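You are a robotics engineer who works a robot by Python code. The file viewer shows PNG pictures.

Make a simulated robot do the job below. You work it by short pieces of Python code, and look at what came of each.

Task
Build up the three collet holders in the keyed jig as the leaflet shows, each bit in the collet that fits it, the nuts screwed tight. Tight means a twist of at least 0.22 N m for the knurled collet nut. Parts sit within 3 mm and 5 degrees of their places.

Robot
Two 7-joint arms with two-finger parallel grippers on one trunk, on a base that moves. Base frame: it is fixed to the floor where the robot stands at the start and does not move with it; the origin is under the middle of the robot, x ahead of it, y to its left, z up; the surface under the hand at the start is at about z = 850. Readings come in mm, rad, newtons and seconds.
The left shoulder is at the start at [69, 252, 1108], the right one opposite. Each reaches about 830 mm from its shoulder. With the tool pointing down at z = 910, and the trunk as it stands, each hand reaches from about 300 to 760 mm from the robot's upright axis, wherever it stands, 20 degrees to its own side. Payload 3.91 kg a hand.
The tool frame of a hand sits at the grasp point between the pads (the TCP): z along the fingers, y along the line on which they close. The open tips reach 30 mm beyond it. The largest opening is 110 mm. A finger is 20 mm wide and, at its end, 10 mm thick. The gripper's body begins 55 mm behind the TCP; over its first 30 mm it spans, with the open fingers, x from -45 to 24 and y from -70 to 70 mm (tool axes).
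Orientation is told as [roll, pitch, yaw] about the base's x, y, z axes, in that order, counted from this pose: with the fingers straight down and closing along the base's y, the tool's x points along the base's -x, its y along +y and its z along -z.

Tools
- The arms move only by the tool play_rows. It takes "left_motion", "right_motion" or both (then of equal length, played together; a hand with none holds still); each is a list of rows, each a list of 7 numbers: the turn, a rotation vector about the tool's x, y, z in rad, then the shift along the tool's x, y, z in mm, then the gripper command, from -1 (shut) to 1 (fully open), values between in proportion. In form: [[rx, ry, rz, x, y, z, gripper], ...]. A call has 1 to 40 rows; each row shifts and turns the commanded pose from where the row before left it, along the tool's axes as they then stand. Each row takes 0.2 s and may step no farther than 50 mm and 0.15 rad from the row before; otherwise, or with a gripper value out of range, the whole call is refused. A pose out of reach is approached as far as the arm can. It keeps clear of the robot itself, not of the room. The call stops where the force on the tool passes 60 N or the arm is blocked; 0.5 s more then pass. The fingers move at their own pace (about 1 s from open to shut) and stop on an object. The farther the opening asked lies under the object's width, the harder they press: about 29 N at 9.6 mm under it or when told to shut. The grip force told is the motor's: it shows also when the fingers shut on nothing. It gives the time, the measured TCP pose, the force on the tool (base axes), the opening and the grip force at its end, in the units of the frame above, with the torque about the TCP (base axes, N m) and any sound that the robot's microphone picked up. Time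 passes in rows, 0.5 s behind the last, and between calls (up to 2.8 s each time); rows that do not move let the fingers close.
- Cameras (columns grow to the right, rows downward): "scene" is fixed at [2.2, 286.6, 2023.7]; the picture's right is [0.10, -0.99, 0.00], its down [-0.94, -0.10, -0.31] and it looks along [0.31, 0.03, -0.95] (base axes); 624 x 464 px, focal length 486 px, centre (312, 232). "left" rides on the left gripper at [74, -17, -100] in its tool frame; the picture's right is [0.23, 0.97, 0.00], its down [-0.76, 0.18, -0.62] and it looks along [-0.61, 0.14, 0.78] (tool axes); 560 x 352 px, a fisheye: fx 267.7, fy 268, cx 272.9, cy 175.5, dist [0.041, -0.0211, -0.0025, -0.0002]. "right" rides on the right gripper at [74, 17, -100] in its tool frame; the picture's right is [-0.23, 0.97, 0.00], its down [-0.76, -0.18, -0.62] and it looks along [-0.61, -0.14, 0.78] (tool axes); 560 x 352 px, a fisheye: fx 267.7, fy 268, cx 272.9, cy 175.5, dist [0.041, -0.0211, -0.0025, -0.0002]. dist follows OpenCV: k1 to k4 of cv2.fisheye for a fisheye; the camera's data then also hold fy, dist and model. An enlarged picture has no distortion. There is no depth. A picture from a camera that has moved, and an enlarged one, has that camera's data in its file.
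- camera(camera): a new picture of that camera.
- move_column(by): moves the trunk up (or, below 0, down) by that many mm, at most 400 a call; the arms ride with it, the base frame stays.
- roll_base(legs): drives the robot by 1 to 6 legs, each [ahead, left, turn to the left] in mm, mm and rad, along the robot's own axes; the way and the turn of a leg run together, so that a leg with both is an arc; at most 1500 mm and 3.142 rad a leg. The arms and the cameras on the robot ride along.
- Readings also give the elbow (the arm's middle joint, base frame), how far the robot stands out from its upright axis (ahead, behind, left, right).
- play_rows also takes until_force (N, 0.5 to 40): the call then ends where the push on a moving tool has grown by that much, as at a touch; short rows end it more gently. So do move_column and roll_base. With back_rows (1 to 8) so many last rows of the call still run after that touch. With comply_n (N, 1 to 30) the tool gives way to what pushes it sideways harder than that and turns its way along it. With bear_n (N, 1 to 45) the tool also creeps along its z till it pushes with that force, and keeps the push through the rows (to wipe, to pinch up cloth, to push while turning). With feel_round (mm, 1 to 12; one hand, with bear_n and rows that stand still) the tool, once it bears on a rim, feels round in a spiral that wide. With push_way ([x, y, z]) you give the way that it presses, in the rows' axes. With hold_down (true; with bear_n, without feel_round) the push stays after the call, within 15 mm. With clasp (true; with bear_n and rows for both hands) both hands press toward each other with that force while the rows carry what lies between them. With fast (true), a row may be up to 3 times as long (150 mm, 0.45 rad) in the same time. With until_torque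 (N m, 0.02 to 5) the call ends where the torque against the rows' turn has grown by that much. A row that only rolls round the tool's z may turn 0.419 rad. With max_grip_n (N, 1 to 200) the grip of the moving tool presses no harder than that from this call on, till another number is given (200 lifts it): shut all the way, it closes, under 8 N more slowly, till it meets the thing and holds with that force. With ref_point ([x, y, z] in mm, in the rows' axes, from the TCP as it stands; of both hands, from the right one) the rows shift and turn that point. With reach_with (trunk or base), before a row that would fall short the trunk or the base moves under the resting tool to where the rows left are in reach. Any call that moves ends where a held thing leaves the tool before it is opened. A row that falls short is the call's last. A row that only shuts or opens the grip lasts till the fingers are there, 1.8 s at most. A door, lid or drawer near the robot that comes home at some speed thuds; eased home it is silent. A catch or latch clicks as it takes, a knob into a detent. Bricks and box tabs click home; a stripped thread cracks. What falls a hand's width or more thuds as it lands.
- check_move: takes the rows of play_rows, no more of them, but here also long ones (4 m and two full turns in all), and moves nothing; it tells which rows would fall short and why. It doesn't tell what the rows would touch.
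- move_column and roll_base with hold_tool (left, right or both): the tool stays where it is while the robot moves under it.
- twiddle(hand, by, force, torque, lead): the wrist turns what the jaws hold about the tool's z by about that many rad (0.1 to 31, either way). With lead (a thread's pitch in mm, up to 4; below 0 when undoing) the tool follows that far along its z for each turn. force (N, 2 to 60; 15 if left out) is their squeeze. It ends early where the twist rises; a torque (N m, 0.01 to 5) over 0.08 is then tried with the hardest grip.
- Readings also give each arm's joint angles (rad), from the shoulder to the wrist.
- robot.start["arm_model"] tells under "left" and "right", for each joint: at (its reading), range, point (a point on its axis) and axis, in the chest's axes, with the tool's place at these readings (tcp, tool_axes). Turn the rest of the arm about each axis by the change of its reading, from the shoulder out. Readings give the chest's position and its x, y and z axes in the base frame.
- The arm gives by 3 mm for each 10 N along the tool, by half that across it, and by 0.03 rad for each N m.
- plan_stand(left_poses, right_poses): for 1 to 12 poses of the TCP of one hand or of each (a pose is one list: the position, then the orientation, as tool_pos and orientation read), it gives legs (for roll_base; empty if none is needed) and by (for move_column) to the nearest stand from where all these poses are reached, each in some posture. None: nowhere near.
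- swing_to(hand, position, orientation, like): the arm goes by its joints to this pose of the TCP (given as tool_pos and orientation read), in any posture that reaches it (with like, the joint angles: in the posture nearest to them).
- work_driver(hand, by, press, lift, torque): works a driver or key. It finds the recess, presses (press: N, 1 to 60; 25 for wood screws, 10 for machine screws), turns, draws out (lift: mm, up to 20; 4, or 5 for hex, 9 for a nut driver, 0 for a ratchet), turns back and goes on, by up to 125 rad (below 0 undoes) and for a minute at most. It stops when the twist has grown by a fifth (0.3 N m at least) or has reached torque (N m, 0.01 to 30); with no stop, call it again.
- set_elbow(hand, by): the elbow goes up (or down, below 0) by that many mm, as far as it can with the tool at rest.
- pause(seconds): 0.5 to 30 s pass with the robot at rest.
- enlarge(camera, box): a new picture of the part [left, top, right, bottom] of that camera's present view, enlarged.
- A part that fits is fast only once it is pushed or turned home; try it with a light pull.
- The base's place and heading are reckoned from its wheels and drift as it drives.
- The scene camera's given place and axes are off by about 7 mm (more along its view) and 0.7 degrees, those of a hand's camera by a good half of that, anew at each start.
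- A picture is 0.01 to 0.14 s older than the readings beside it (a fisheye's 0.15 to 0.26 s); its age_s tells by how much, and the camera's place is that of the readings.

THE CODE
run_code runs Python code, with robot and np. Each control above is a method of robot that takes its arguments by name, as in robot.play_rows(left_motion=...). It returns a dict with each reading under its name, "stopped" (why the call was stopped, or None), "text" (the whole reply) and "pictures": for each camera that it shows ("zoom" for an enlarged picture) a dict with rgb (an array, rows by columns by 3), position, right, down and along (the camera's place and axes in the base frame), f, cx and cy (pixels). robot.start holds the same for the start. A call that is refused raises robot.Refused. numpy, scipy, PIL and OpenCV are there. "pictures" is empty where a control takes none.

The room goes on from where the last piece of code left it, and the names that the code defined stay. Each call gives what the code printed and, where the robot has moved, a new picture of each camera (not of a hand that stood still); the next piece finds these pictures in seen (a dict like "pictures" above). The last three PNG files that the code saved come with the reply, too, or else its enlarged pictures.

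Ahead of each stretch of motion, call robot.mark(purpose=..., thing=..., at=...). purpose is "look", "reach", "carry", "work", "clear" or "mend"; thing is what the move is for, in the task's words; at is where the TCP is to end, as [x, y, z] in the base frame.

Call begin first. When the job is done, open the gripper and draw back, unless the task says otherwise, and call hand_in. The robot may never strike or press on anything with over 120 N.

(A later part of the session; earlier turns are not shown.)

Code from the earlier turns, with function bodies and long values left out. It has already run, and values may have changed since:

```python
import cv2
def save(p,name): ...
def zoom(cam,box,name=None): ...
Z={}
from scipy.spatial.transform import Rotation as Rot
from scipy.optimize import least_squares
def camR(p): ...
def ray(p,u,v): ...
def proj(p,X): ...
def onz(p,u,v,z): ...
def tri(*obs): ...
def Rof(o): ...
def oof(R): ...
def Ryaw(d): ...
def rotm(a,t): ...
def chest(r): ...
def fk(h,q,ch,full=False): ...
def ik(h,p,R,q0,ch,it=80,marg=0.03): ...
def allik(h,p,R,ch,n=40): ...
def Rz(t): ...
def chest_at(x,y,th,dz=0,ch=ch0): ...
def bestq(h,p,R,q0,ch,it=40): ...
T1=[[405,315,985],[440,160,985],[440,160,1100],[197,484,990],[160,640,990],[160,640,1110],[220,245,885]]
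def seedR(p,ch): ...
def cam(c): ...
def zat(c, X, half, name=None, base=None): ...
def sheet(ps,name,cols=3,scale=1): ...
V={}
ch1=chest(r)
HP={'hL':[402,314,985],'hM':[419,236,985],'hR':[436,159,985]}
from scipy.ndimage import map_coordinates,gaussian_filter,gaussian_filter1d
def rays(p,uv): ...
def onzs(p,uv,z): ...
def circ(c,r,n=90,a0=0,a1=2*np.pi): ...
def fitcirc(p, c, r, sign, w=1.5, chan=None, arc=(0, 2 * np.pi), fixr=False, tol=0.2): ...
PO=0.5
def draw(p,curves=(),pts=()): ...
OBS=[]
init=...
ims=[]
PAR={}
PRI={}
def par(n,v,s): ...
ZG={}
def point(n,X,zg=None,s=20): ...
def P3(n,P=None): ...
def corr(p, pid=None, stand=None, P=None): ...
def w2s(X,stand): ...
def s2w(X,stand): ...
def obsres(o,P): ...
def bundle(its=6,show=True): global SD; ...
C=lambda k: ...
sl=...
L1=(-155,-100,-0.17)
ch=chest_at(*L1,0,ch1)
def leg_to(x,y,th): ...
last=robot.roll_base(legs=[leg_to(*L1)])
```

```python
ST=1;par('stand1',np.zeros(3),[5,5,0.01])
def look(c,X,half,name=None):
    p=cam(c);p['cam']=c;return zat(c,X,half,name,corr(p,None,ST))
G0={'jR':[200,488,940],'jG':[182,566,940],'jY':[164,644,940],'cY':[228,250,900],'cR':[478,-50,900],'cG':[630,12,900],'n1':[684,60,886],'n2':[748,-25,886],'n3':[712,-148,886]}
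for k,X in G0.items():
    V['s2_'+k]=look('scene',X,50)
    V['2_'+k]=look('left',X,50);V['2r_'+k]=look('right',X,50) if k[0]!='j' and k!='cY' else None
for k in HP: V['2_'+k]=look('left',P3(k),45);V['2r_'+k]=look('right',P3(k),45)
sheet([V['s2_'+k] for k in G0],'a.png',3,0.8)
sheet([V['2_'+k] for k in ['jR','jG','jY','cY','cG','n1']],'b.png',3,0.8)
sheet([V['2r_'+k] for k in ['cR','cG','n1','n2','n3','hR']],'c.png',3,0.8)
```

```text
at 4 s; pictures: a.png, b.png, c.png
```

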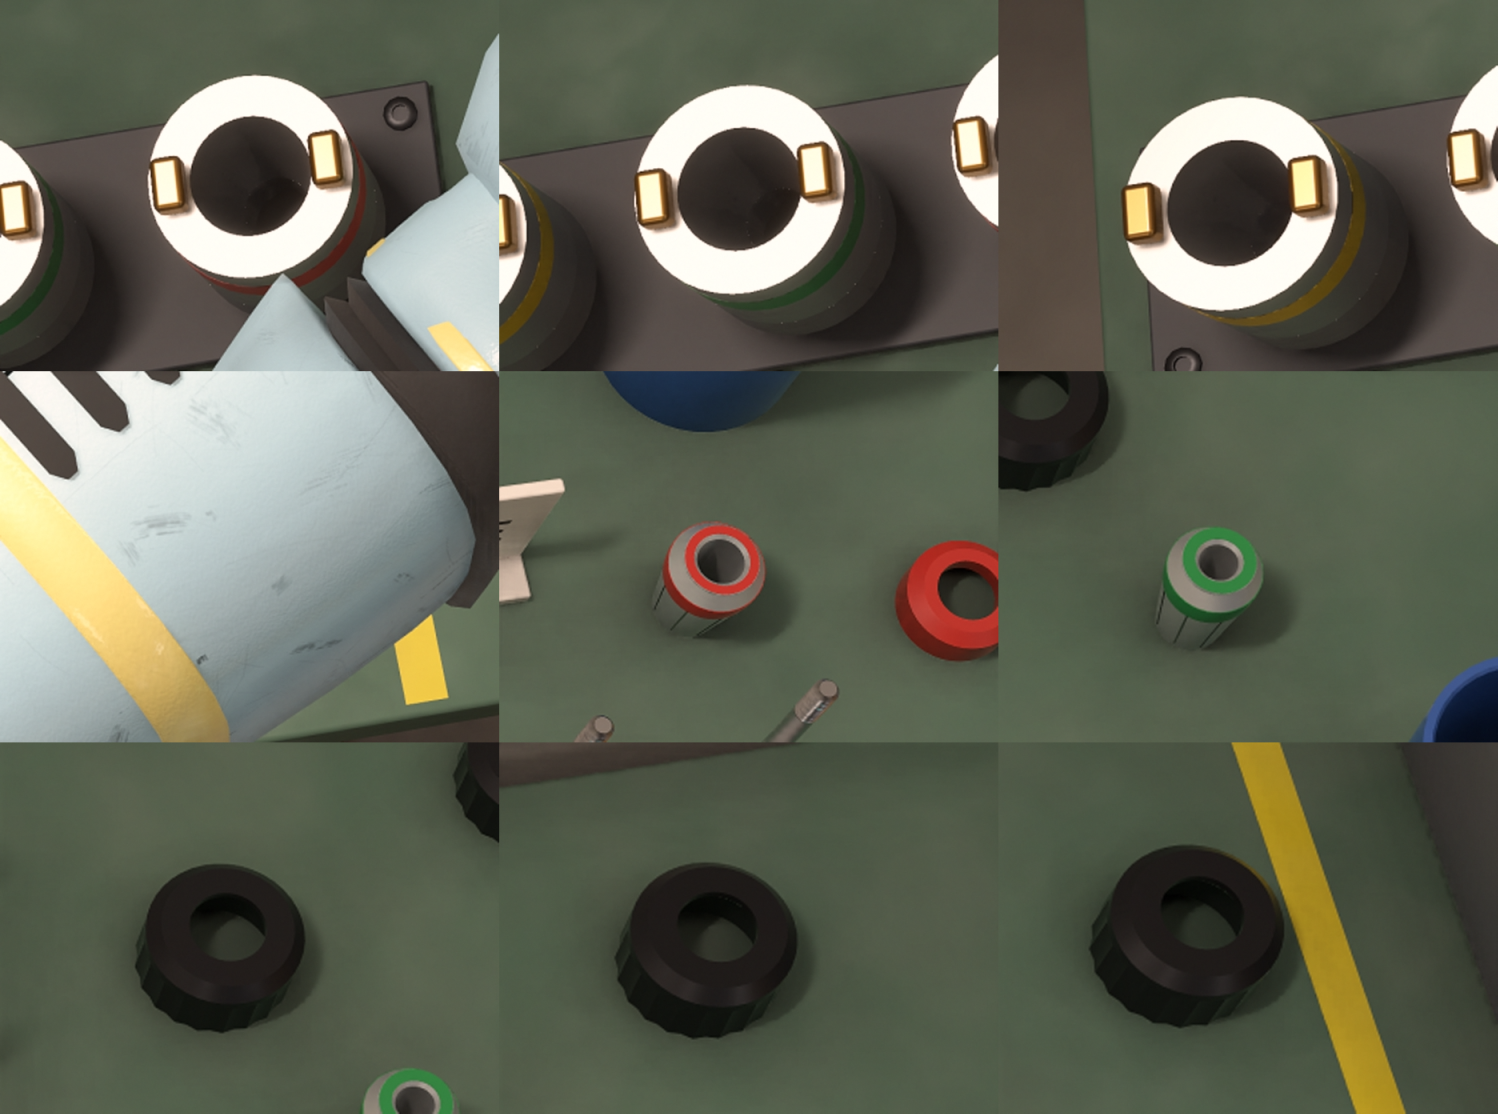

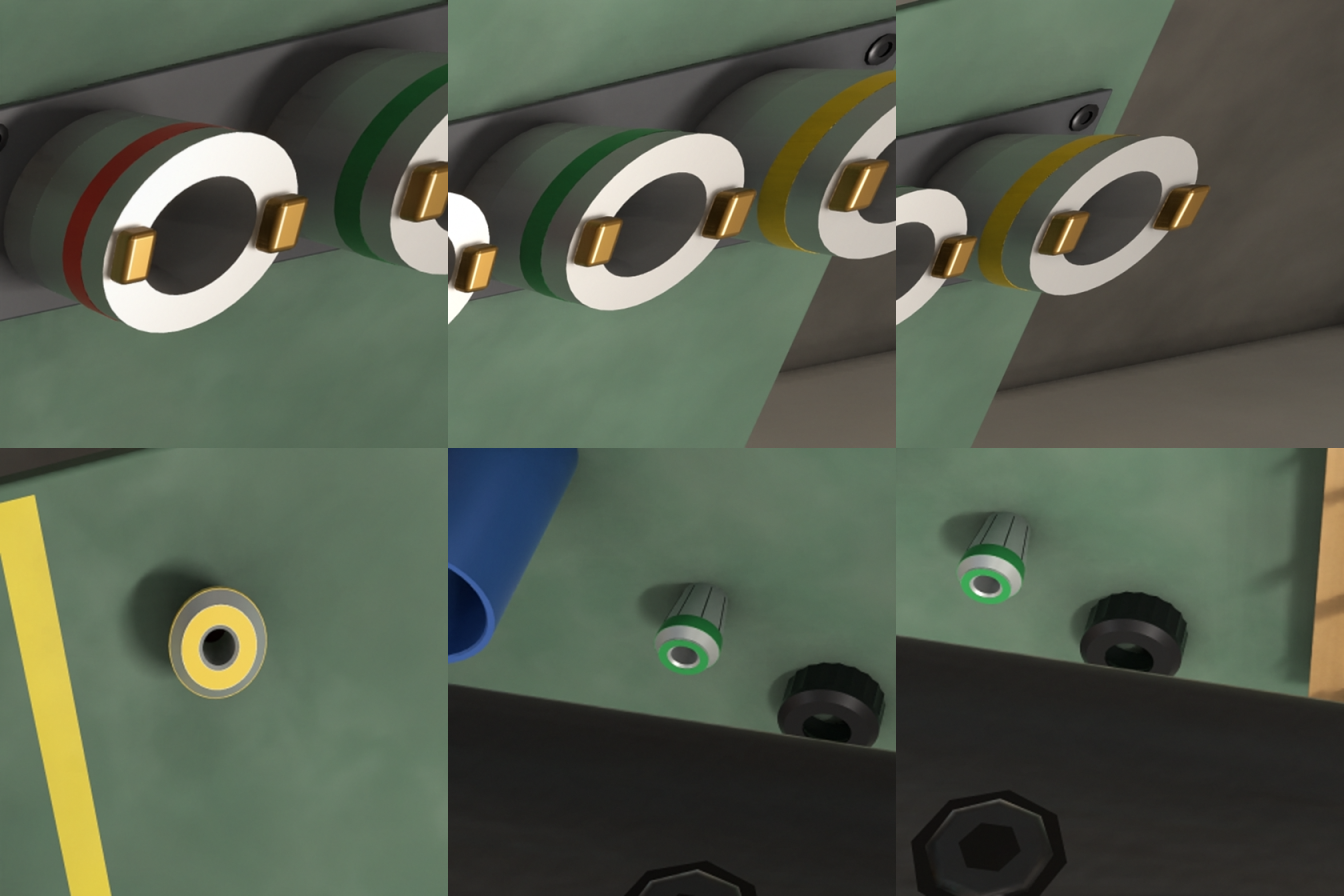

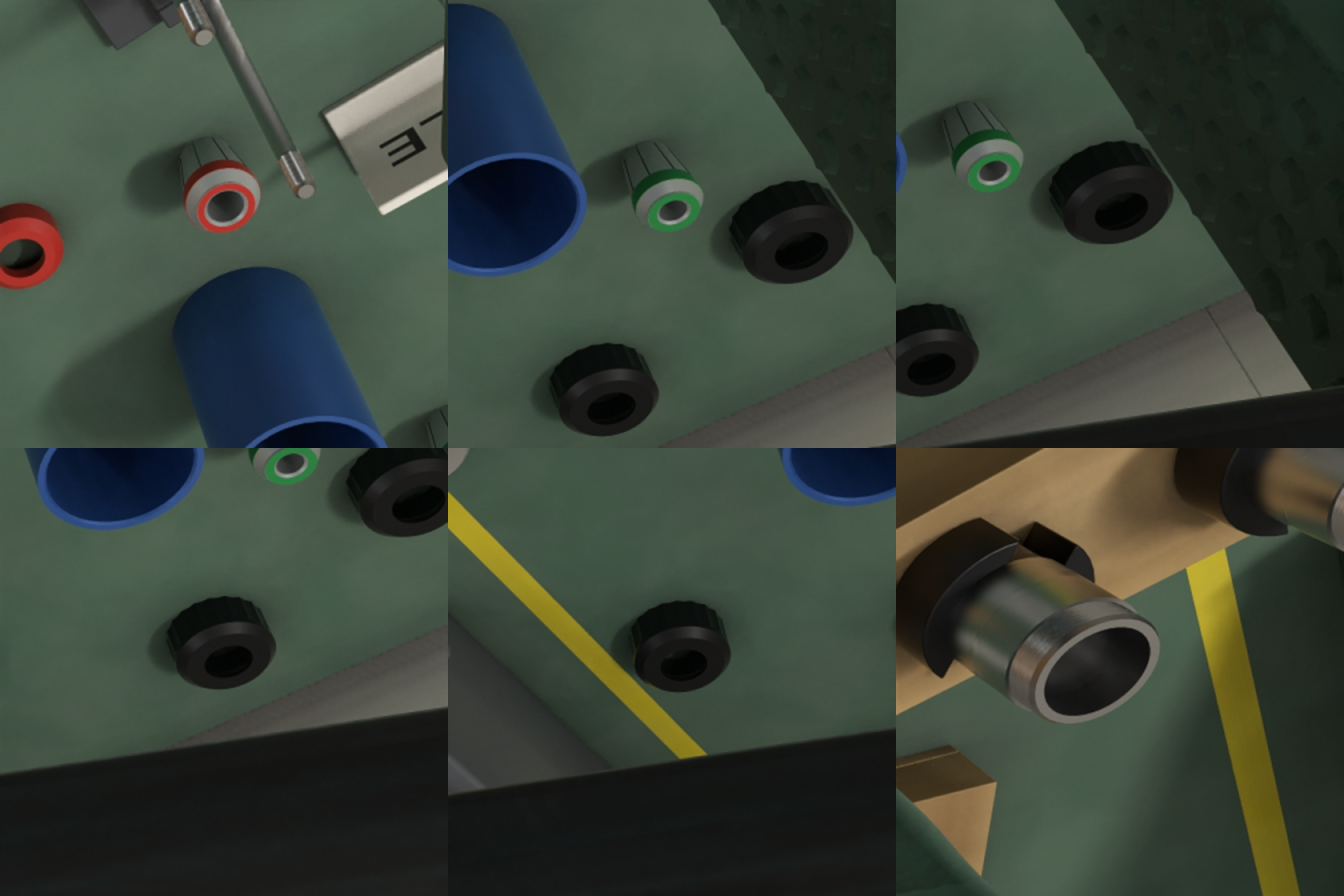

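```python
def rect(p,c,half,res=0.15):
    g=np.arange(-half,half+1e-6,res);X,Y=np.meshgrid(g,g,indexing='ij');uv=proj(p,np.c_[X.ravel()+c[0],Y.ravel()+c[1],np.full(X.size,c[2])]).reshape(len(g),len(g),2)-PO
    return cv2.remap(np.asarray(p['rgb']).astype(np.float32),uv[...,0].astype(np.float32),uv[...,1].astype(np.float32),cv2.INTER_LINEAR,borderMode=cv2.BORDER_REPLICATE),g
def findc(p,c,rs,span,res=0.15):
    im,g=rect(p,c,span+max(rs)+2,res);im=gaussian_filter(im,(1.5,1.5,0));gx,gy=np.gradient(im,axis=(0,1))
    A=(gx*gx-gy*gy).sum(2);B=(2*gx*gy).sum(2);m=np.hypot(A,B)**0.7+1e-3;A/=m;B/=m
    n=int((max(rs)+1)/res);x,y=np.meshgrid(np.arange(-n,n+1)*res,np.arange(-n,n+1)*res,indexing='ij');R=np.hypot(x,y);a=np.arctan2(y,x)
    K=sum(np.exp(-((R-r)/0.2)**2/2)/np.sqrt(r) for r in rs)
    S=cv2.filter2D(A,-1,K*np.cos(2*a))+cv2.filter2D(B,-1,K*np.sin(2*a));S[abs(g)>span,:]=-1e9;S[:,abs(g)>span]=-1e9
    i,j=np.unravel_index(S.argmax(),S.shape);return np.array(c,float)+[g[i],g[j],0]
SIGN={'hin':1,'hout':0,'jin':1,'jout':-1}
def measure(p,pid,n,rns,span=5,add=True,st=None,X=None,w=0.7,quiet=False):
    st=ST if st is None else st;q=corr(p,pid,st);c=findc(q,P3(n) if X is None else X,[PAR['r_'+r][0] for r in rns],span);Es=[];s=''
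    for rn in rns:
        f=fitcirc(q,c,PAR['r_'+rn][0],SIGN.get(rn,0),w);Es.append(f['E']);s+=' | %s r%.2f n%d %.3f'%(f['c'][:2]-P3(n)[:2],f['r'],f['n'],f['rms'])
        if add and f['n']>45: OBS.append((p,pid,st,n,rn,f['E'][::3]))
    if not quiet: print(pid,n,s)
    return draw(p,[],Es)
for k in['jR','jG','jY']: point(k,G0[k],'jig')
for k in['cY','cR','cG']: point(k,G0[k],'col')
par('r_jin',[16],1);par('r_jout',[27],1);par('r_cout',[9.7],1);par('r_cY',[4.5],1);par('r_cG',[5.7],1);par('r_cR',[7],1)
for k in Z: Z[k]['cam']={'s':'scene','l':'left','r':'right'}[k[0]]
ims=[]
for k in HP:
    for a in['2','2r']: ims.append(measure(V[a+'_'+k],a,k,['hin','hout'],10))
for k in['jR','jG','jY']:
    for a in['2','s2']: ims.append(measure(V[a+'_'+k],a,k,['jin','jout'],12))
    ims.append(measure(Z['l_jig'],'0',k,['jin','jout'],12,st=0,w=1.5))
for p,a,k,st in[(V['2_cY'],'2','cY',1),(Z['s_ycol'],'s','cY',0),(V['2_cG'],'2','cG',1),(V['2r_cG'],'2r','cG',1),(V['s2_cG'],'s','cG',1),(V['2r_cR'],'2r','cR',1),(V['s2_cR'],'s','cR',1),(Z['r_parts'],'0r','cR',0),(Z['r_parts'],'0r','cG',0)]:
    ims.append(measure(p,a,k,[k,'cout'],14,st=st))
sheet(ims,'a.png',6,0.5)
```

```text
2 hL  | [-4.71 -1.88] r12.70 n104 0.042 | [-4.69 -1.87] r14.97 n120 0.034
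2r hL  | [-4.43  0.64] r12.70 n120 0.042 | [-4.42  0.64] r15.03 n117 0.060
2 hM  | [-4.73 -2.45] r12.70 n103 0.034 | [-4.74 -2.46] r14.93 n120 0.041
2r hM  | [-4.32 -0.08] r12.70 n120 0.032 | [-4.3  -0.06] r15.01 n120 0.044
2 hR  | [-4.7  -2.92] r12.70 n110 0.030 | [-4.69 -2.89] r14.94 n120 0.048
2r hR  | [-3.83 -0.55] r12.75 n120 0.032 | [-3.82 -0.55] r15.02 n120 0.041
2 jR  | [-3.53 -0.95] r16.27 n94 0.031 | [-3.54 -0.95] r27.47 n109 0.041
s2 jR  | [2.56 0.31] r16.15 n110 0.042 | [2.56 0.3 ] r27.33 n119 0.044
0 jR  | [2.63 0.41] r16.04 n80 0.097 | [2.65 0.36] r27.40 n99 0.093
2 jG  | [-7.47  1.44] r16.26 n95 0.035 | [-7.48  1.42] r27.46 n111 0.052
s2 jG  | [-1.23  2.24] r16.15 n108 0.039 | [-1.23  2.25] r27.32 n116 0.049
0 jG  | [-1.33  2.21] r16.07 n76 0.099 | [-1.23  2.29] r27.40 n93 0.089
2 jY  | [-11.35   4.01] r16.28 n95 0.063 | [-11.34   4.  ] r27.49 n109 0.059
s2 jY  | [-5.05  4.09] r16.17 n114 0.042 | [-5.06  4.1 ] r27.31 n111 0.045
0 jY  | [-5.15  4.16] r16.04 n71 0.104 | [-5.2   4.14] r27.33 n75 0.109
2 cY  | [-9.23 -0.54] r4.12 n120 0.021 | [-9.09 -0.46] r9.64 n120 0.025
s cY  | [-3.22  2.11] r4.06 n120 0.074 | [-3.02  2.02] r9.64 n120 0.074
2 cG  | [-6.75  4.36] r6.13 n97 0.092 | [-6.8   4.47] r9.57 n104 0.110
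2r cG  | [-4.09  4.18] r6.19 n92 0.086 | [-4.06  4.21] r9.52 n97 0.094
s cG  | [-0.8   6.89] r5.91 n86 0.094 | [-1.09  6.89] r9.44 n116 0.085
2r cR  | [-6.    4.24] r7.00 n87 0.100 | [-6.2   4.12] r9.53 n116 0.076
s cR  | [-1.96  7.08] r6.87 n82 0.103 | [-2.11  7.4 ] r9.45 n112 0.065
0r cR  | [-1.96  6.67] r6.78 n80 0.102 | [-1.87  7.15] r9.55 n87 0.105
0r cG  | [-1.13  6.46] r5.96 n77 0.112 | [-1.86  6.56] r9.36 n74 0.106
at 4 s; pictures: a.png
```

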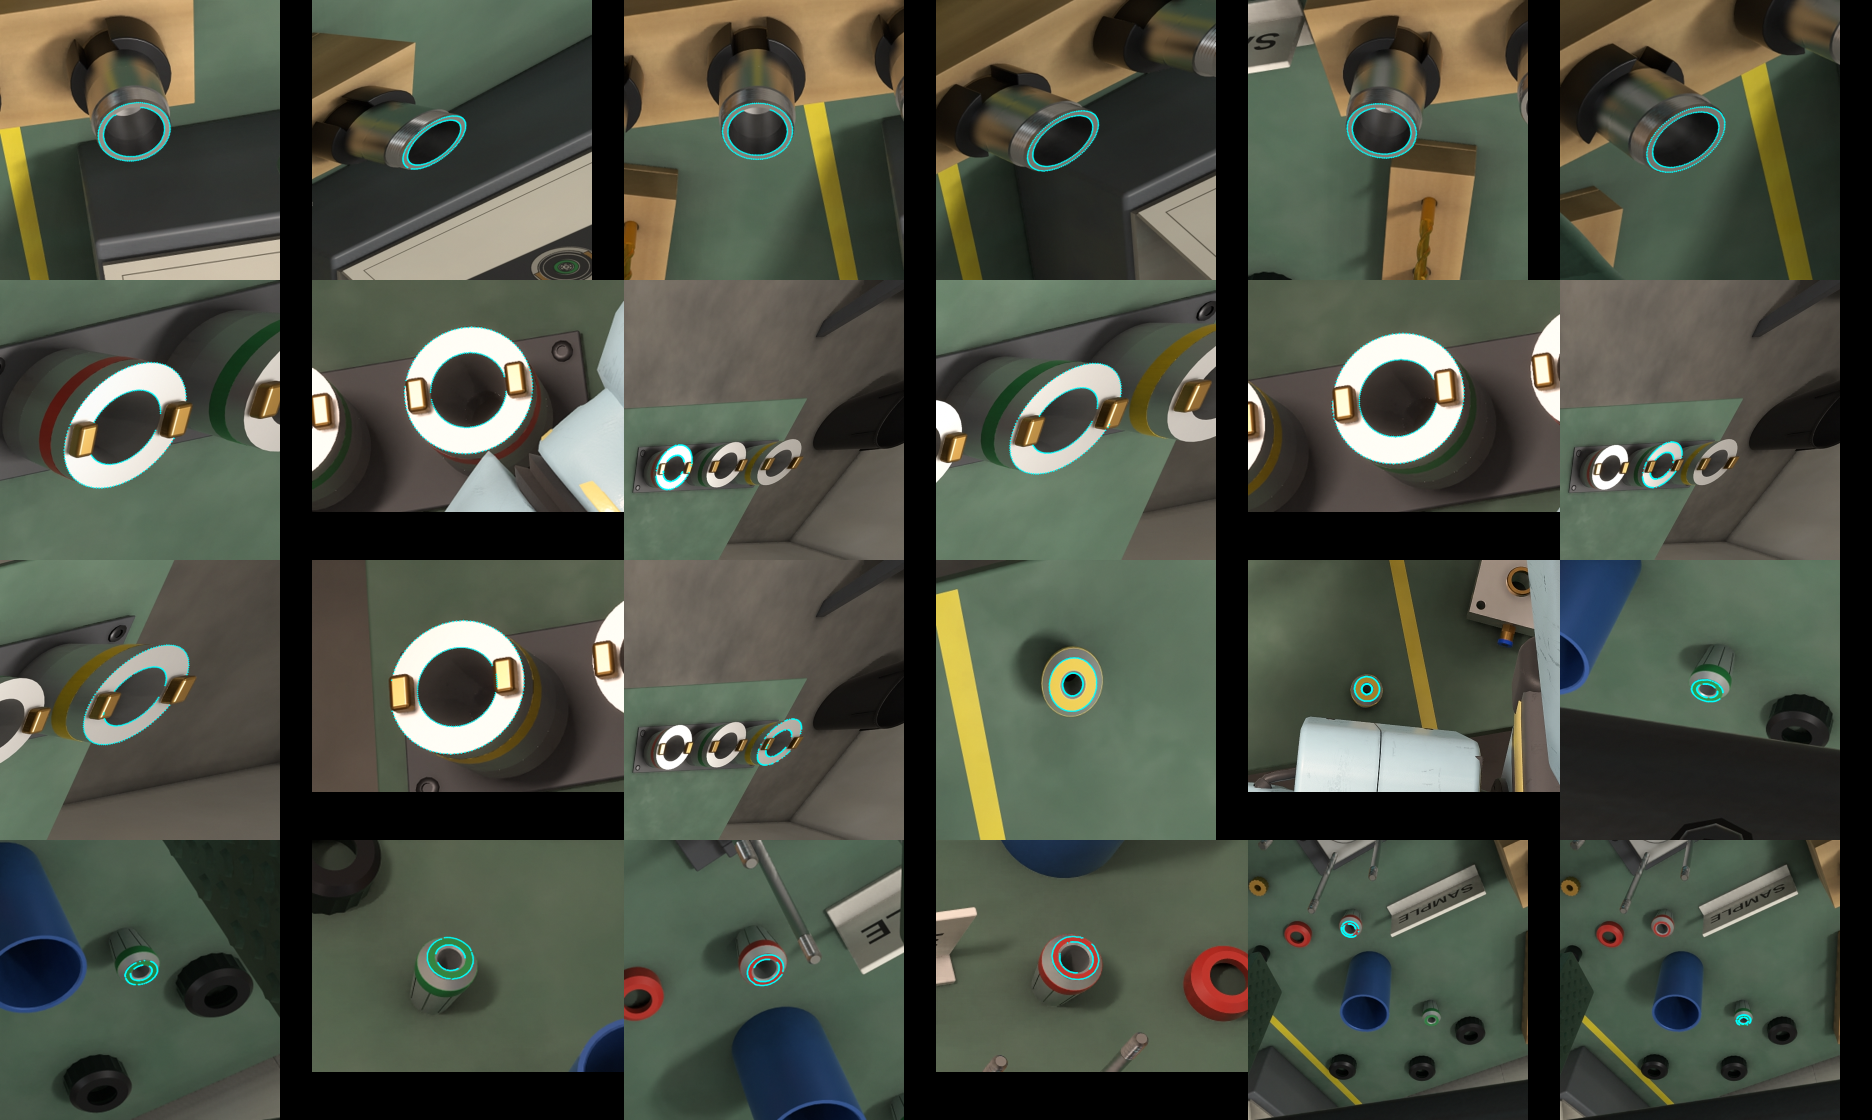

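```python
OBS[:]=[o for o in OBS if o[3] not in('cG','cR')]
def setpar(n,v,s): PAR.pop(n,None);par(n,v,s)
setpar('r_cG',[5.1],1);setpar('r_cR',[6.1],1);setpar('r_cY',[4.1],1)
for p,a,k,st in[(V['2_cG'],'2','cG',1),(V['2r_cG'],'2r','cG',1),(V['s2_cG'],'s','cG',1),(V['2r_cR'],'2r','cR',1),(V['s2_cR'],'s','cR',1),(Z['r_parts'],'0r','cR',0),(Z['r_parts'],'0r','cG',0)]:
    measure(p,a,k,[k,'cout'],14,st=st)
bundle()
for k in ZG: print(k,P3(k),w2s(P3(k),1),SD['xy_'+k],SD['z_'+ZG[k]])
for k in PAR:
    if k[:4]=='pose': print(k,PAR[k]*[1,1,1,1e3,1e3,1e3])
```

```text
2 cG  | [-7.81  4.79] r5.00 n119 0.068 | [-6.75  4.36] r9.48 n97 0.091
2r cG  | [-5.14  3.98] r5.03 n120 0.063 | [-4.06  4.2 ] r9.52 n97 0.092
s cG  | [-1.71  7.13] r5.07 n120 0.034 | [-1.09  6.89] r9.44 n116 0.084
2r cR  | [-6.99  4.06] r6.06 n120 0.043 | [-6.21  4.12] r9.52 n116 0.076
s cR  | [-2.59  7.73] r6.07 n120 0.039 | [-2.11  7.4 ] r9.45 n112 0.065
0r cR  | [-2.53  7.51] r5.86 n120 0.075 | [-1.99  7.  ] r9.49 n85 0.110
0r cG  | [-2.58  6.78] r4.78 n100 0.103 | [-1.98  6.38] r9.66 n68 0.108
bad [('2', 'cG', 'cG', np.float64(6.1)), ('2', 'cG', 'cout', np.float64(6.9)), ('2r', 'cG', 'cG', np.float64(5.9)), ('2r', 'cG', 'cout', np.float64(6.9)), ('s', 'cG', 'cout', np.float64(4.7)), ('2r', 'cR', 'cR', np.float64(5.7)), ('2r', 'cR', 'cout', np.float64(5.6)), ('s', 'cR', 'cR', np.float64(3.9)), ('0r', 'cR', 'cout', np.float64(4.4)), ('0r', 'cG', 'cG', np.float64(4.5))]
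cam_left [-1.29  0.4  -0.96  2.13 -2.98 -0.47] [1.71 1.71 1.73 1.33 2.1  2.55]
cam_right [ 0.7  -1.35  0.58  4.23  1.93  0.22] [1.74 1.72 1.74 1.14 2.15 2.56]
cam_scene [-0.71 -1.85 -2.77  3.88 -5.67  2.65] [2.11 2.07 2.79 1.33 1.47 3.02]
stand0 [-0. -0. -0.]
stand1 [ 5.75  2.15 -0.63]
{'r_hin': 12.7, 'r_hout': 14.94, 'r_jin': 16.31, 'r_jout': 27.57, 'r_cout': 9.68, 'r_cG': 5.06, 'r_cR': 6.08, 'r_cY': 4.15}
hL [400.03 311.98 996.8 ] [394.09 310.07 996.8 ] [1.77 1.75] [1.98]
hM [417.29 237.19 996.8 ] [411.39 235.3  996.8 ] [1.76 1.74] [1.98]
hR [434.55 162.34 996.8 ] [428.7  160.46 996.8 ] [1.79 1.76] [1.98]
jR [201.59 490.2  935.66] [195.53 488.17 935.66] [1.9  1.87] [2.08]
jG [179.58 570.87 935.66] [173.47 568.82 935.66] [2.04 2.  ] [2.08]
jY [157.59 651.51 935.66] [151.43 649.46 935.66] [2.19 2.15] [2.08]
cY [224.38 251.58 893.38] [218.47 249.57 893.38] [1.71 1.67] [2.13]
cR [478.06 -46.38 893.38] [472.34 -48.23 893.38] [2.02 1.96] [2.13]
cG [632.59  15.84 893.38] [626.83  14.08 893.38] [2.19 2.13] [2.13]
pose_0 [ 0.44 -0.19  0.07  1.96 -0.81 -1.14]
pose_0r [-0.36  0.35 -0.11  0.83 -0.15 -0.01]
pose_1 [-0.39  0.22  0.52 -1.17  0.06  0.42]
pose_1r [ 0.29 -0.39  0.61  0.92 -1.86  1.06]
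pose_2 [-0.05 -0.04 -0.58 -0.78  0.99  0.66]
pose_2r [ 0.07  0.05 -0.52 -1.23  2.43 -1.  ]
at 4 s; pictures: none, as the robot has not moved
```

```python
OBS[:]=[o for o in OBS if o[4]!='cout'];bundle(3)
GR={'left':1.,'right':1.}
def pose(h): return np.array(last[h+'_tool_pos'],float),Rof(last[h+'_orientation'])
def gcmd(gap): return float(np.clip(gap/55-1,-1,1))
def torows(p,R,poses,gs):
    rows=[]
    for (p2,R2),g in zip(poses,gs):
        rows.append([float(v) for v in np.r_[Rot.from_matrix(R.T@R2).as_rotvec(),R.T@(p2-p),g]]);p,R=p2,R2
    return rows
def plan(h,pts,yaw=None,gap=None,vmax=45,acc=14,blend=60,turn=(0,1),gspan=(0,1),Rend=None,dyaw=None,v0=None,v1=None):
    p0,Rs=pose(h);W=[p0]+[np.array(p,float) for p in pts];D=[W[0]]
    bl=blend if hasattr(blend,'__len__') else [blend]*len(W)
    for i in range(1,len(W)-1):
        a,b,c=W[i-1],W[i],W[i+1];la,lc=np.linalg.norm(a-b),np.linalg.norm(c-b);B=bl[i-1];B=B if hasattr(B,'__len__') else (B,B)
        s=b+(a-b)*min(B[0]/la,1 if i==1 else .5);e=b+(c-b)*min(B[1]/lc,1 if i==len(W)-2 else .5)
        D+=[(1-t)**2*s+2*t*(1-t)*b+t*t*e for t in np.linspace(0,1,20)]
    D=np.array(D+[W[-1]]);S=np.r_[0,np.cumsum(np.linalg.norm(np.diff(D,axis=0),axis=1)+1e-9)];L=S[-1]
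    y0=oof(Rs)[2];Re=Rend if Rend is not None else (Rs if yaw is None else Ryaw(yaw))
    dy=(oof(Re)[2]-y0+np.pi)%(2*np.pi)-np.pi
    if dyaw is not None and dy*dyaw<0: dy+=2*np.pi*np.sign(dyaw)
    tilt=Rot.from_matrix((Rz(dy)@Rs).T@Re).as_rotvec()
    u=np.linspace(0,1,600);Pp=np.stack([np.interp(u*L,S,D[:,k]) for k in range(3)],1)
    f=np.clip((u-turn[0])/(turn[1]-turn[0]),0,1)
    if turn!=(0,1): f=0.5*f+0.5*f*f*(3-2*f)
    ang=abs(dy)+np.linalg.norm(tilt)
    M=np.r_[0,np.cumsum(np.maximum(L/599,np.diff(f)*ang*vmax/0.14))];T=M[-1]
    v0=acc if v0 is None else v0;v1=acc if v1 is None else v1
    for n in range(1,200):
        i=np.arange(n);v=np.minimum(vmax,np.minimum(v0*(i+.6),v1*(n-1-i+.6)))
        if v.sum()>=T:break
    uu=np.interp(np.cumsum(v)/v.sum()*T,M,u);ff=np.interp(uu,u,f)
    poses=[(np.array([np.interp(a,u,Pp[:,k]) for k in range(3)]),Rz(dy*b)@Rs@Rot.from_rotvec(tilt*b).as_matrix()) for a,b in zip(uu,ff)]
    g1=GR[h] if gap is None else gcmd(gap);gs=GR[h]+(g1-GR[h])*np.clip((uu-gspan[0])/(gspan[1]-gspan[0]),0,1)
    return torows(p0,Rs,poses,gs)
NP=[10]
def show(h):
    r=last;print('t',r['time'],'pos',r[h+'_tool_pos'],'ori',np.degrees(r[h+'_orientation']),'F',r[h+'_wrist_force'],'T',r[h+'_torque'],'gap',r[h+'_finger_gap'],r[h+'_finger_force'],'q',r[h+'_joint angles'],'el',r[h+'_elbow'],'stopped',r['stopped'])
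    for l in r['text'].split('\n'):
        if not l.startswith(('time','left_','right_','trunk travel','robot x','stands out','chest ')): print('  >',l)
def play(h,rows,**kw):
    global last
    for i in range(0,len(rows),40):
        last=robot.play_rows(**{h+'_motion':rows[i:i+40]},**kw);NP[0]+=1
        if last['stopped']: break
    GR[h]=rows[-1][6];show(h);return last
def check(h,rows):
    t=robot.check_move(**{h+'_motion':rows[:40]})['text'];print(len(rows),'rows:',t[:600]);return t
def pid(h): return '%d%s'%(NP[0],h[0])
def S3(n): return w2s(P3(n),ST)
tgt=S3('hL')+[0,0,55];rows=plan('left',[tgt+[0,0,50],tgt],yaw=44,gap=60);check('left',rows)
```

```text
bad []
cam_left [-1.29  0.4  -0.94  2.2  -2.89 -0.44] [1.71 1.71 1.73 1.37 2.1  2.55]
cam_right [ 0.72 -1.34  0.57  4.25  1.75  0.18] [1.74 1.72 1.74 1.21 2.16 2.57]
cam_scene [-0.69 -1.65 -2.85  4.04 -5.7   2.6 ] [2.14 2.13 2.81 1.45 1.52 3.02]
stand0 [-0. -0. -0.]
stand1 [ 5.76  2.08 -0.56]
{'r_hin': 12.7, 'r_hout': 14.95, 'r_jin': 16.31, 'r_jout': 27.57, 'r_cout': 9.7, 'r_cG': 5.05, 'r_cR': 6.1, 'r_cY': 4.15}
10 rows: every row is in reach
at 4 s; pictures: scene
```

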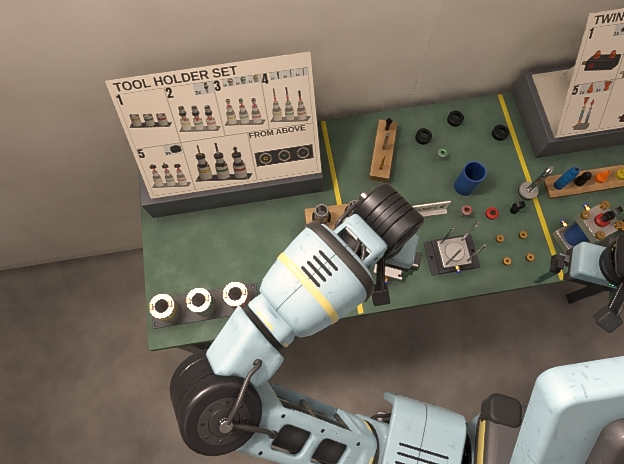

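```python
robot.mark(purpose='reach',thing='first collet holder',at=S3('hL').round(1).tolist())
play('left',rows);print(tgt)
def survey(h,names,span=4,add=True,name='a.png',half=32):
    ims=[];b=cam(h);b['cam']=h;b=corr(b,None,ST)
    for n in names:
        uv=proj(b,P3(n))[0]
        if not(15<uv[0]<545 and 5<uv[1]<260): print(n,'out of view',uv);continue
        p=zat(h,P3(n),half+(8 if n[0]=='j' else 0),None,b);V[pid(h)+'_'+n]=p
        try: ims.append(measure(p,pid(h),n,RN[n],span,add))
        except Exception as e: print(n,'failed',e);ims.append(p)
    if ims and name: sheet(ims,name,3)
RN={k:['hin','hout'] for k in HP};RN.update({k:['jin','jout'] for k in['jR','jG','jY']});RN.update({k:[k] for k in['cY','cG','cR']})
survey('left',['hL','hM','hR'])
```

```text
t 6.2 pos [394.6, 310.1, 1050.1] ori [ 0.06  0.23 43.89] F [-1.4, 0.7, 1.0] T [0.02, 0.02, 0.01] gap 60.8 0.0 q [-0.389, 2.239, 0.239, 1.534, 2.168, -1.108, 1.065] el [112.8, 371.8, 1364.0] stopped None
  > left joints allow a turn about the tool's z of: [4.189, -2.094]
[ 394.14  310.14 1051.66]
11l hL  | [ 4.98 -1.06] r13.40 n32 0.096 | [ 4.65 -1.99] r14.79 n34 0.116
11l hM  | [6.79 1.78] r12.30 n99 0.018 | [3.95 2.59] r15.09 n53 0.110
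hR out of view [ 90.81 -28.85]
at 6 s; pictures: scene, left, a.png
```

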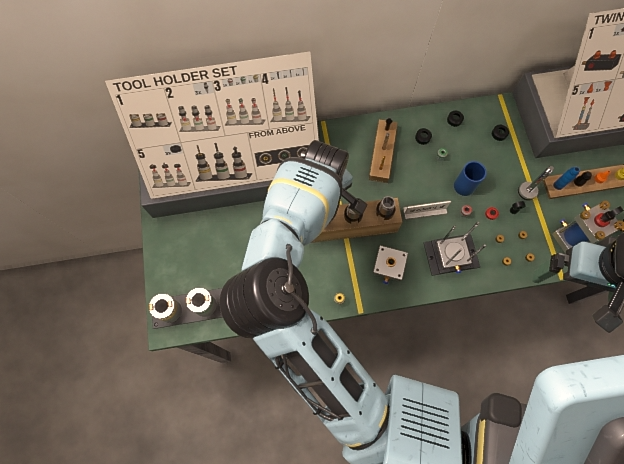

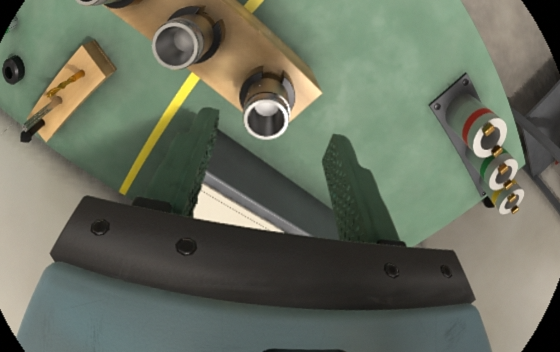

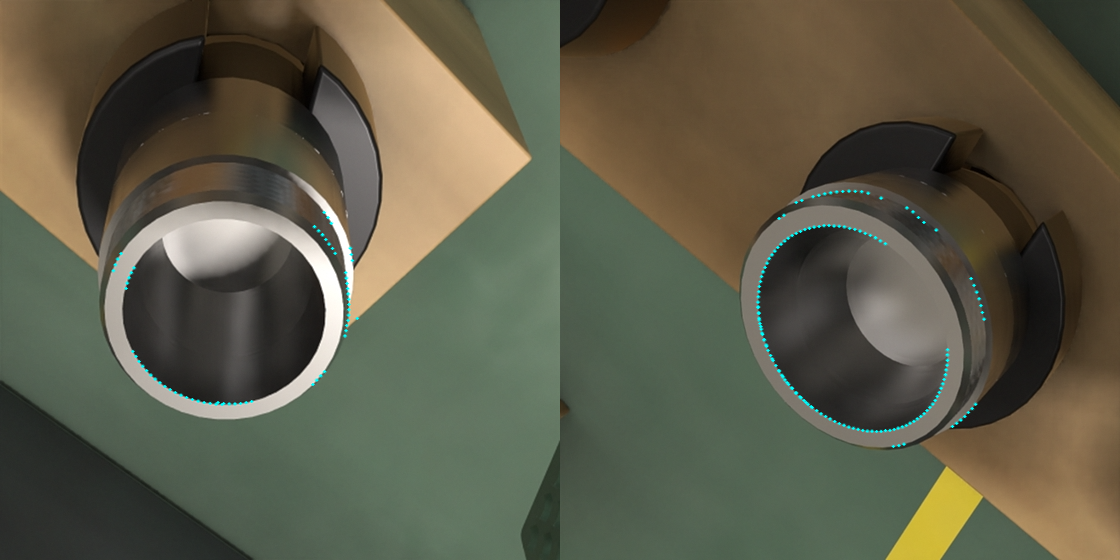

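```python
OBS[:]=[o for o in OBS if o[1]!='11l']
r=robot.camera(camera='left');print(r['text']);print({k:v for k,v in r['pictures']['left'].items() if k!='rgb'})
print({k:v for k,v in V['11l_hL'].items() if k!='rgb'})
survey('left',['hL','hM','jR','jG','jY'],span=12,add=False)
```

```text
taken
{'position': array([ 353.8,  247.5, 1152.2]), 'right': array([-0.84,  0.55, -0.  ]), 'down': array([0.43, 0.66, 0.62]), 'along': array([ 0.34,  0.52, -0.78]), 'f': 267.7, 'cx': 272.9, 'cy': 175.5, 'fy': 268.0, 'dist': array([ 0.04, -0.02, -0.  , -0.  ]), 'model': 'fisheye', 'age_s': 0.234}
{'position': array([ 353.8,  247.5, 1152.2]), 'right': array([-0.84,  0.55, -0.  ]), 'down': array([0.43, 0.66, 0.62]), 'along': array([ 0.34,  0.52, -0.78]), 'f': 1414.6, 'cx': 259.2, 'cy': 609.9, 'age_s': 0.234, 'cam': 'left'}
11l hL  | [ 7.09 -0.94] r12.25 n99 0.012 | [ 7.09 -0.92] r14.41 n120 0.021
11l hM  | [6.79 1.78] r12.30 n99 0.019 | [6.78 1.78] r14.44 n120 0.022
11l jR  | [12.88 -6.95] r15.83 n88 0.051 | [12.89 -6.91] r26.68 n107 0.058
11l jG  | [ 13.63 -10.03] r15.79 n89 0.055 | [ 13.63 -10.  ] r26.59 n109 0.080
11l jY  | [ 14.49 -13.43] r15.74 n89 0.070 | [ 14.45 -13.35] r26.55 n107 0.073
at 6 s; pictures: a.png
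```

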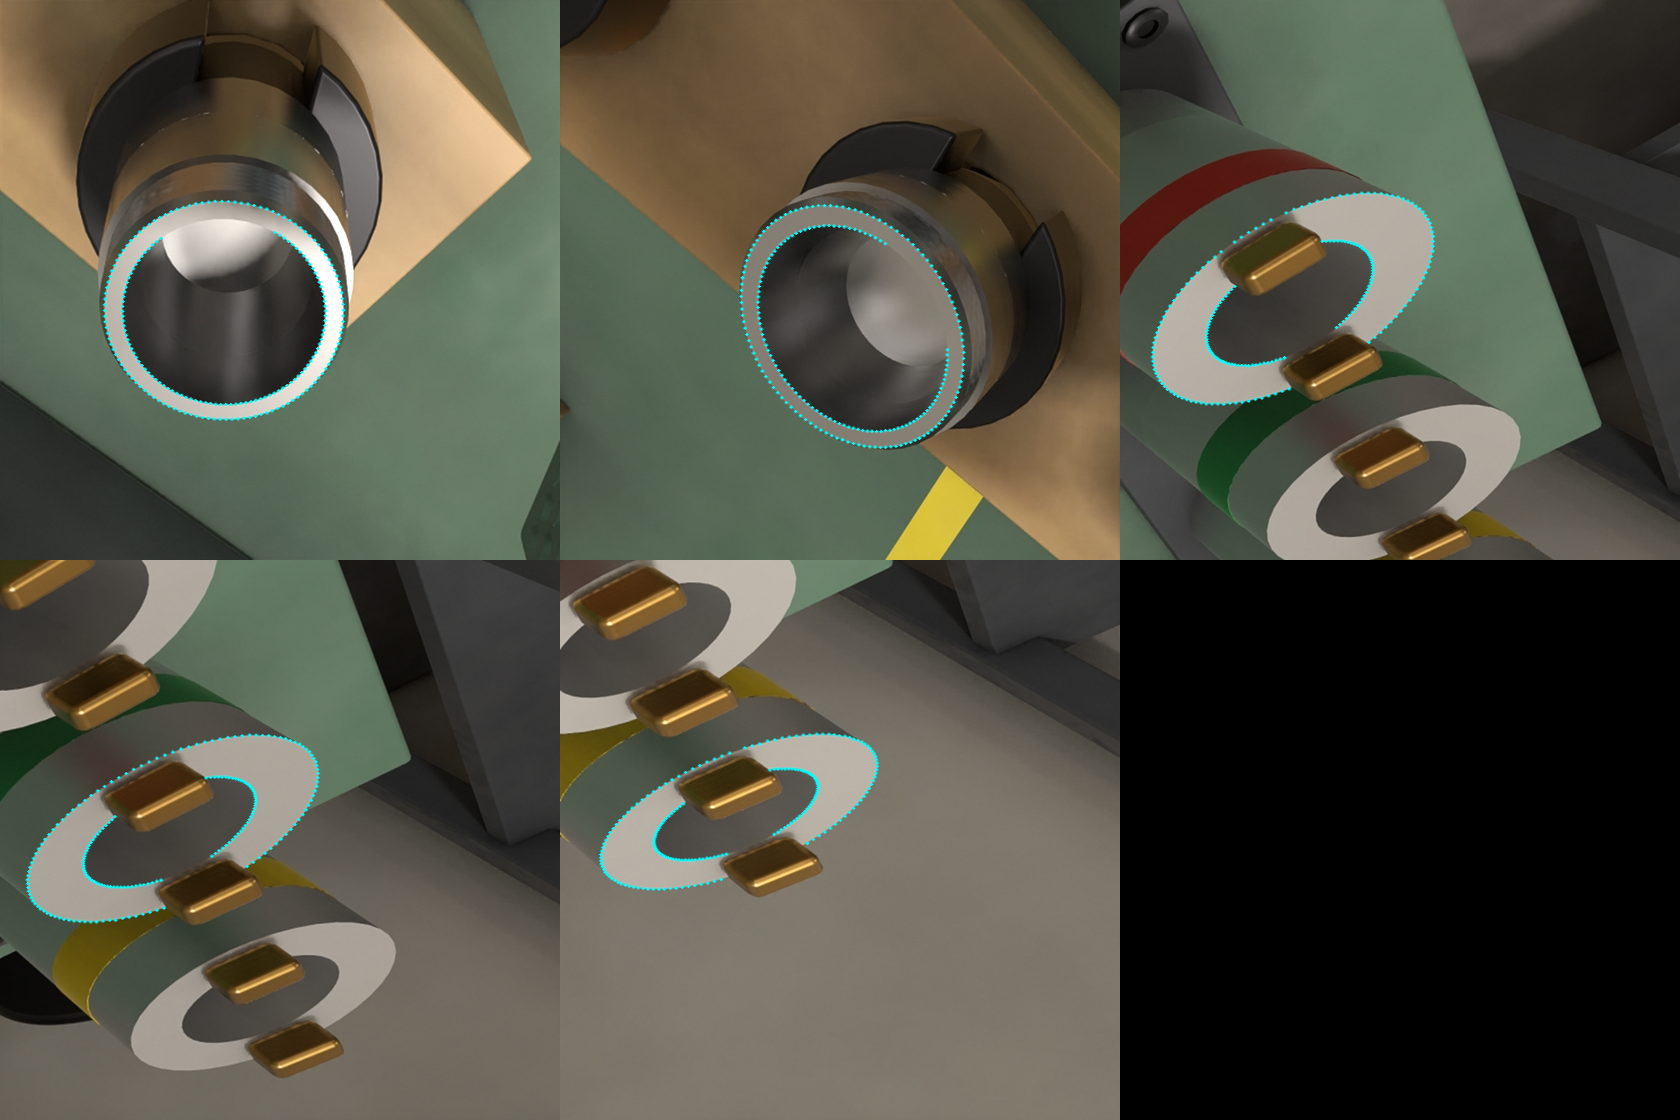

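```python
def settle(h,t=0.5):
    global last
    last=robot.pause(seconds=t);NP[0]+=1;show(h)
settle('left')
survey('left',['hL','hM','jR','jG','jY'],span=14,add=False,name=None)
print(fk('left',last['left_joint angles'],chest(last))[0],last['chest position'],last['robot x, y, heading'])
```

```text
t 6.7 pos [394.5, 310.1, 1050.3] ori [-0.06  0.29 43.77] F [0.9, -0.7, 0.4] T [0.02, -0.01, -0.01] gap 60.8 0.0 q [-0.387, 2.239, 0.239, 1.536, 2.166, -1.107, 1.065] el [112.8, 371.8, 1364.0] stopped None
12l hL  | [8.15 0.3 ] r12.50 n99 0.016 | [8.15 0.31] r14.70 n120 0.022
12l hM  | [7.89 1.48] r12.57 n99 0.018 | [7.87 1.48] r14.77 n120 0.021
12l jR  | [11.99 -2.92] r16.03 n89 0.056 | [12.   -2.89] r27.01 n107 0.071
12l jG  | [12.87 -4.94] r15.98 n89 0.061 | [12.87 -4.9 ] r26.92 n109 0.088
12l jY  | [13.9  -7.44] r15.92 n90 0.069 | [13.88 -7.43] r26.80 n104 0.106
[ 394.15  311.16 1052.62] [-139.9, -100.3, 1224.4] [-156.5, -98.4, -0.17]
at 7 s; pictures: scene, 163_zoom.png, 164_zoom.png, 165_zoom.png
```

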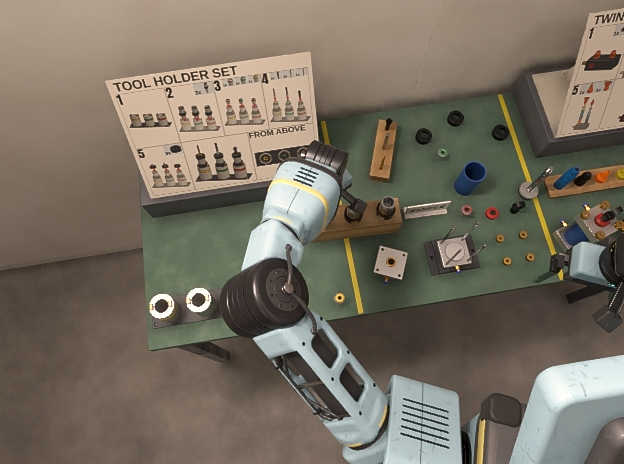

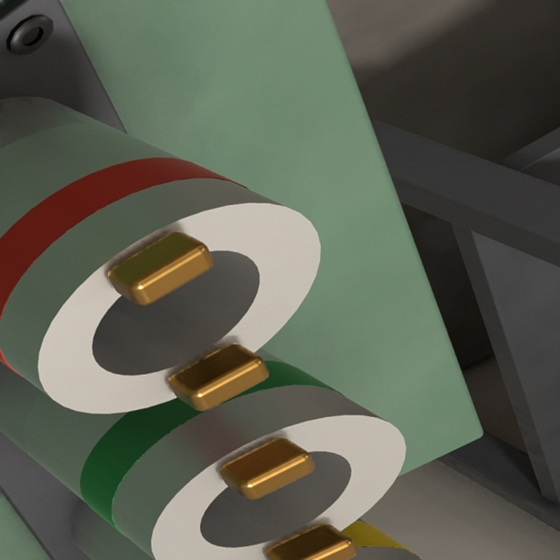

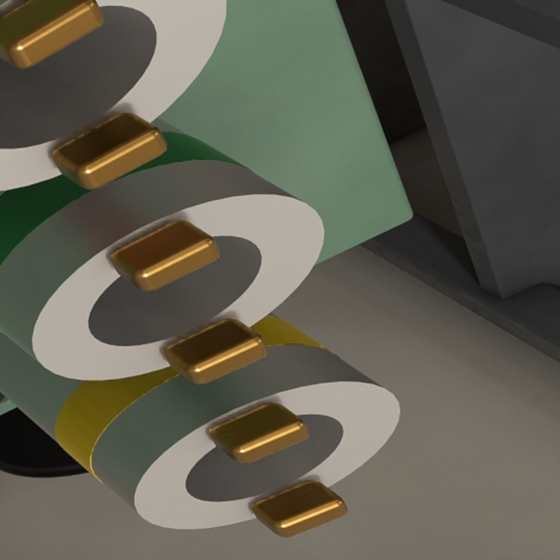

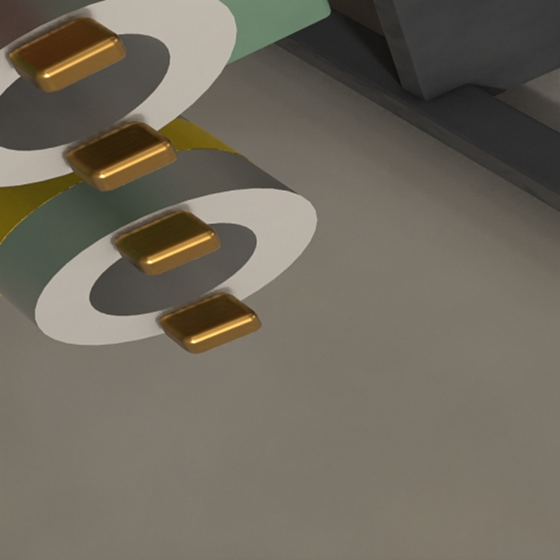

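```python
survey('left',['hL','hM','jR','jG','jY'],span=14,add=True)
for k in['1','1r']: setpar('pose_'+k,np.zeros(6),[2,1,3,.003,.003,.003])
for k in['2','2r']: setpar('pose_'+k,np.zeros(6),[8,8,1,.002,.002,.008])
bundle()
for k in ZG: print(k,P3(k),S3(k))
for k in PAR:
    if k[:4]=='pose': print(k,PAR[k]*[1,1,1,1e3,1e3,1e3])
def T2W(h,X):
    p,R=pose(h);return p+np.array(X,float)@R.T
def W2T(h,X):
    p,R=pose(h);return (np.array(X,float)-p)@R
print('hL in tool',W2T('left',S3('hL')))
p=zoom('left',[170,60,370,260]);p['cam']='left';q=corr(p);g=last['left_finger_gap']/2
cur=[T2W('left',[[10,s*g,30],[-10,s*g,30],[-10,s*g,-30],[10,s*g,-30]]) for s in(1,-1)]
sheet([draw(q,cur)],'b.png',1,1.6)
```

```text
12l hL  | [8.15 0.3 ] r12.50 n99 0.017 | [8.15 0.31] r14.70 n120 0.022
12l hM  | [7.89 1.48] r12.57 n98 0.018 | [7.88 1.48] r14.77 n120 0.021
12l jR  | [11.99 -2.93] r16.03 n89 0.055 | [12.01 -2.89] r27.01 n107 0.071
12l jG  | [12.87 -4.94] r15.98 n89 0.061 | [12.87 -4.9 ] r26.92 n109 0.089
12l jY  | [13.9  -7.44] r15.93 n90 0.068 | [13.88 -7.41] r26.81 n104 0.102
bad []
cam_left [ 0.78  0.89 -0.83 -1.64 -0.22  1.47] [1.6  1.66 1.7  1.12 2.09 2.56]
cam_right [-1.36 -1.14  1.51  2.23  4.08  1.49] [1.69 1.71 1.72 1.35 2.24 2.62]
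cam_scene [ -0.35  -0.93 -16.82   5.42  -7.99   2.23] [2.17 2.14 3.01 1.44 1.56 3.  ]
stand0 [-0. -0. -0.]
stand1 [ 1.47 -1.34  1.55]
{'r_hin': 12.94, 'r_hout': 15.22, 'r_jin': 16.62, 'r_jout': 28.07, 'r_cout': 9.7, 'r_cG': 5.14, 'r_cR': 6.19, 'r_cY': 4.22}
hL [403.27 314.35 992.04] [402.29 315.07 992.04]
hM [420.84 238.21 992.04] [419.74 238.9  992.04]
hR [438.42 162.04 992.04] [437.21 162.71 992.04]
jR [201.12 495.56 930.1 ] [200.42 496.59 930.1 ]
jG [178.64 577.71 930.1 ] [178.07 578.78 930.1 ]
jY [156.2  659.82 930.1 ] [155.76 660.92 930.1 ]
cY [224.52 252.84 886.89] [223.44 253.84 886.89]
cR [482.6  -49.71 886.89] [481.06 -49.11 886.89]
cG [639.96  13.58 886.89] [638.51  13.94 886.89]
pose_0 [ 0.04  0.03 -0.33 -0.19 -0.42 -0.45]
pose_0r [-0.02  0.06 -0.05  0.51 -0.54 -0.06]
pose_1 [-1.57 -0.21  2.47 -1.27 -0.75  1.63]
pose_1r [ 0.55 -0.9   2.84  0.22 -1.4   1.34]
pose_2 [ 2.16  0.3   0.12 -2.13  2.1  -0.71]
pose_2r [ 2.65 -0.02 -0.05 -0.34  2.32 -2.26]
pose_12l [-0.   -0.01  0.31  1.05  0.81  0.12]
hL in tool [-9.36 -1.75 58.21]
at 7 s; pictures: a.png, b.png
```

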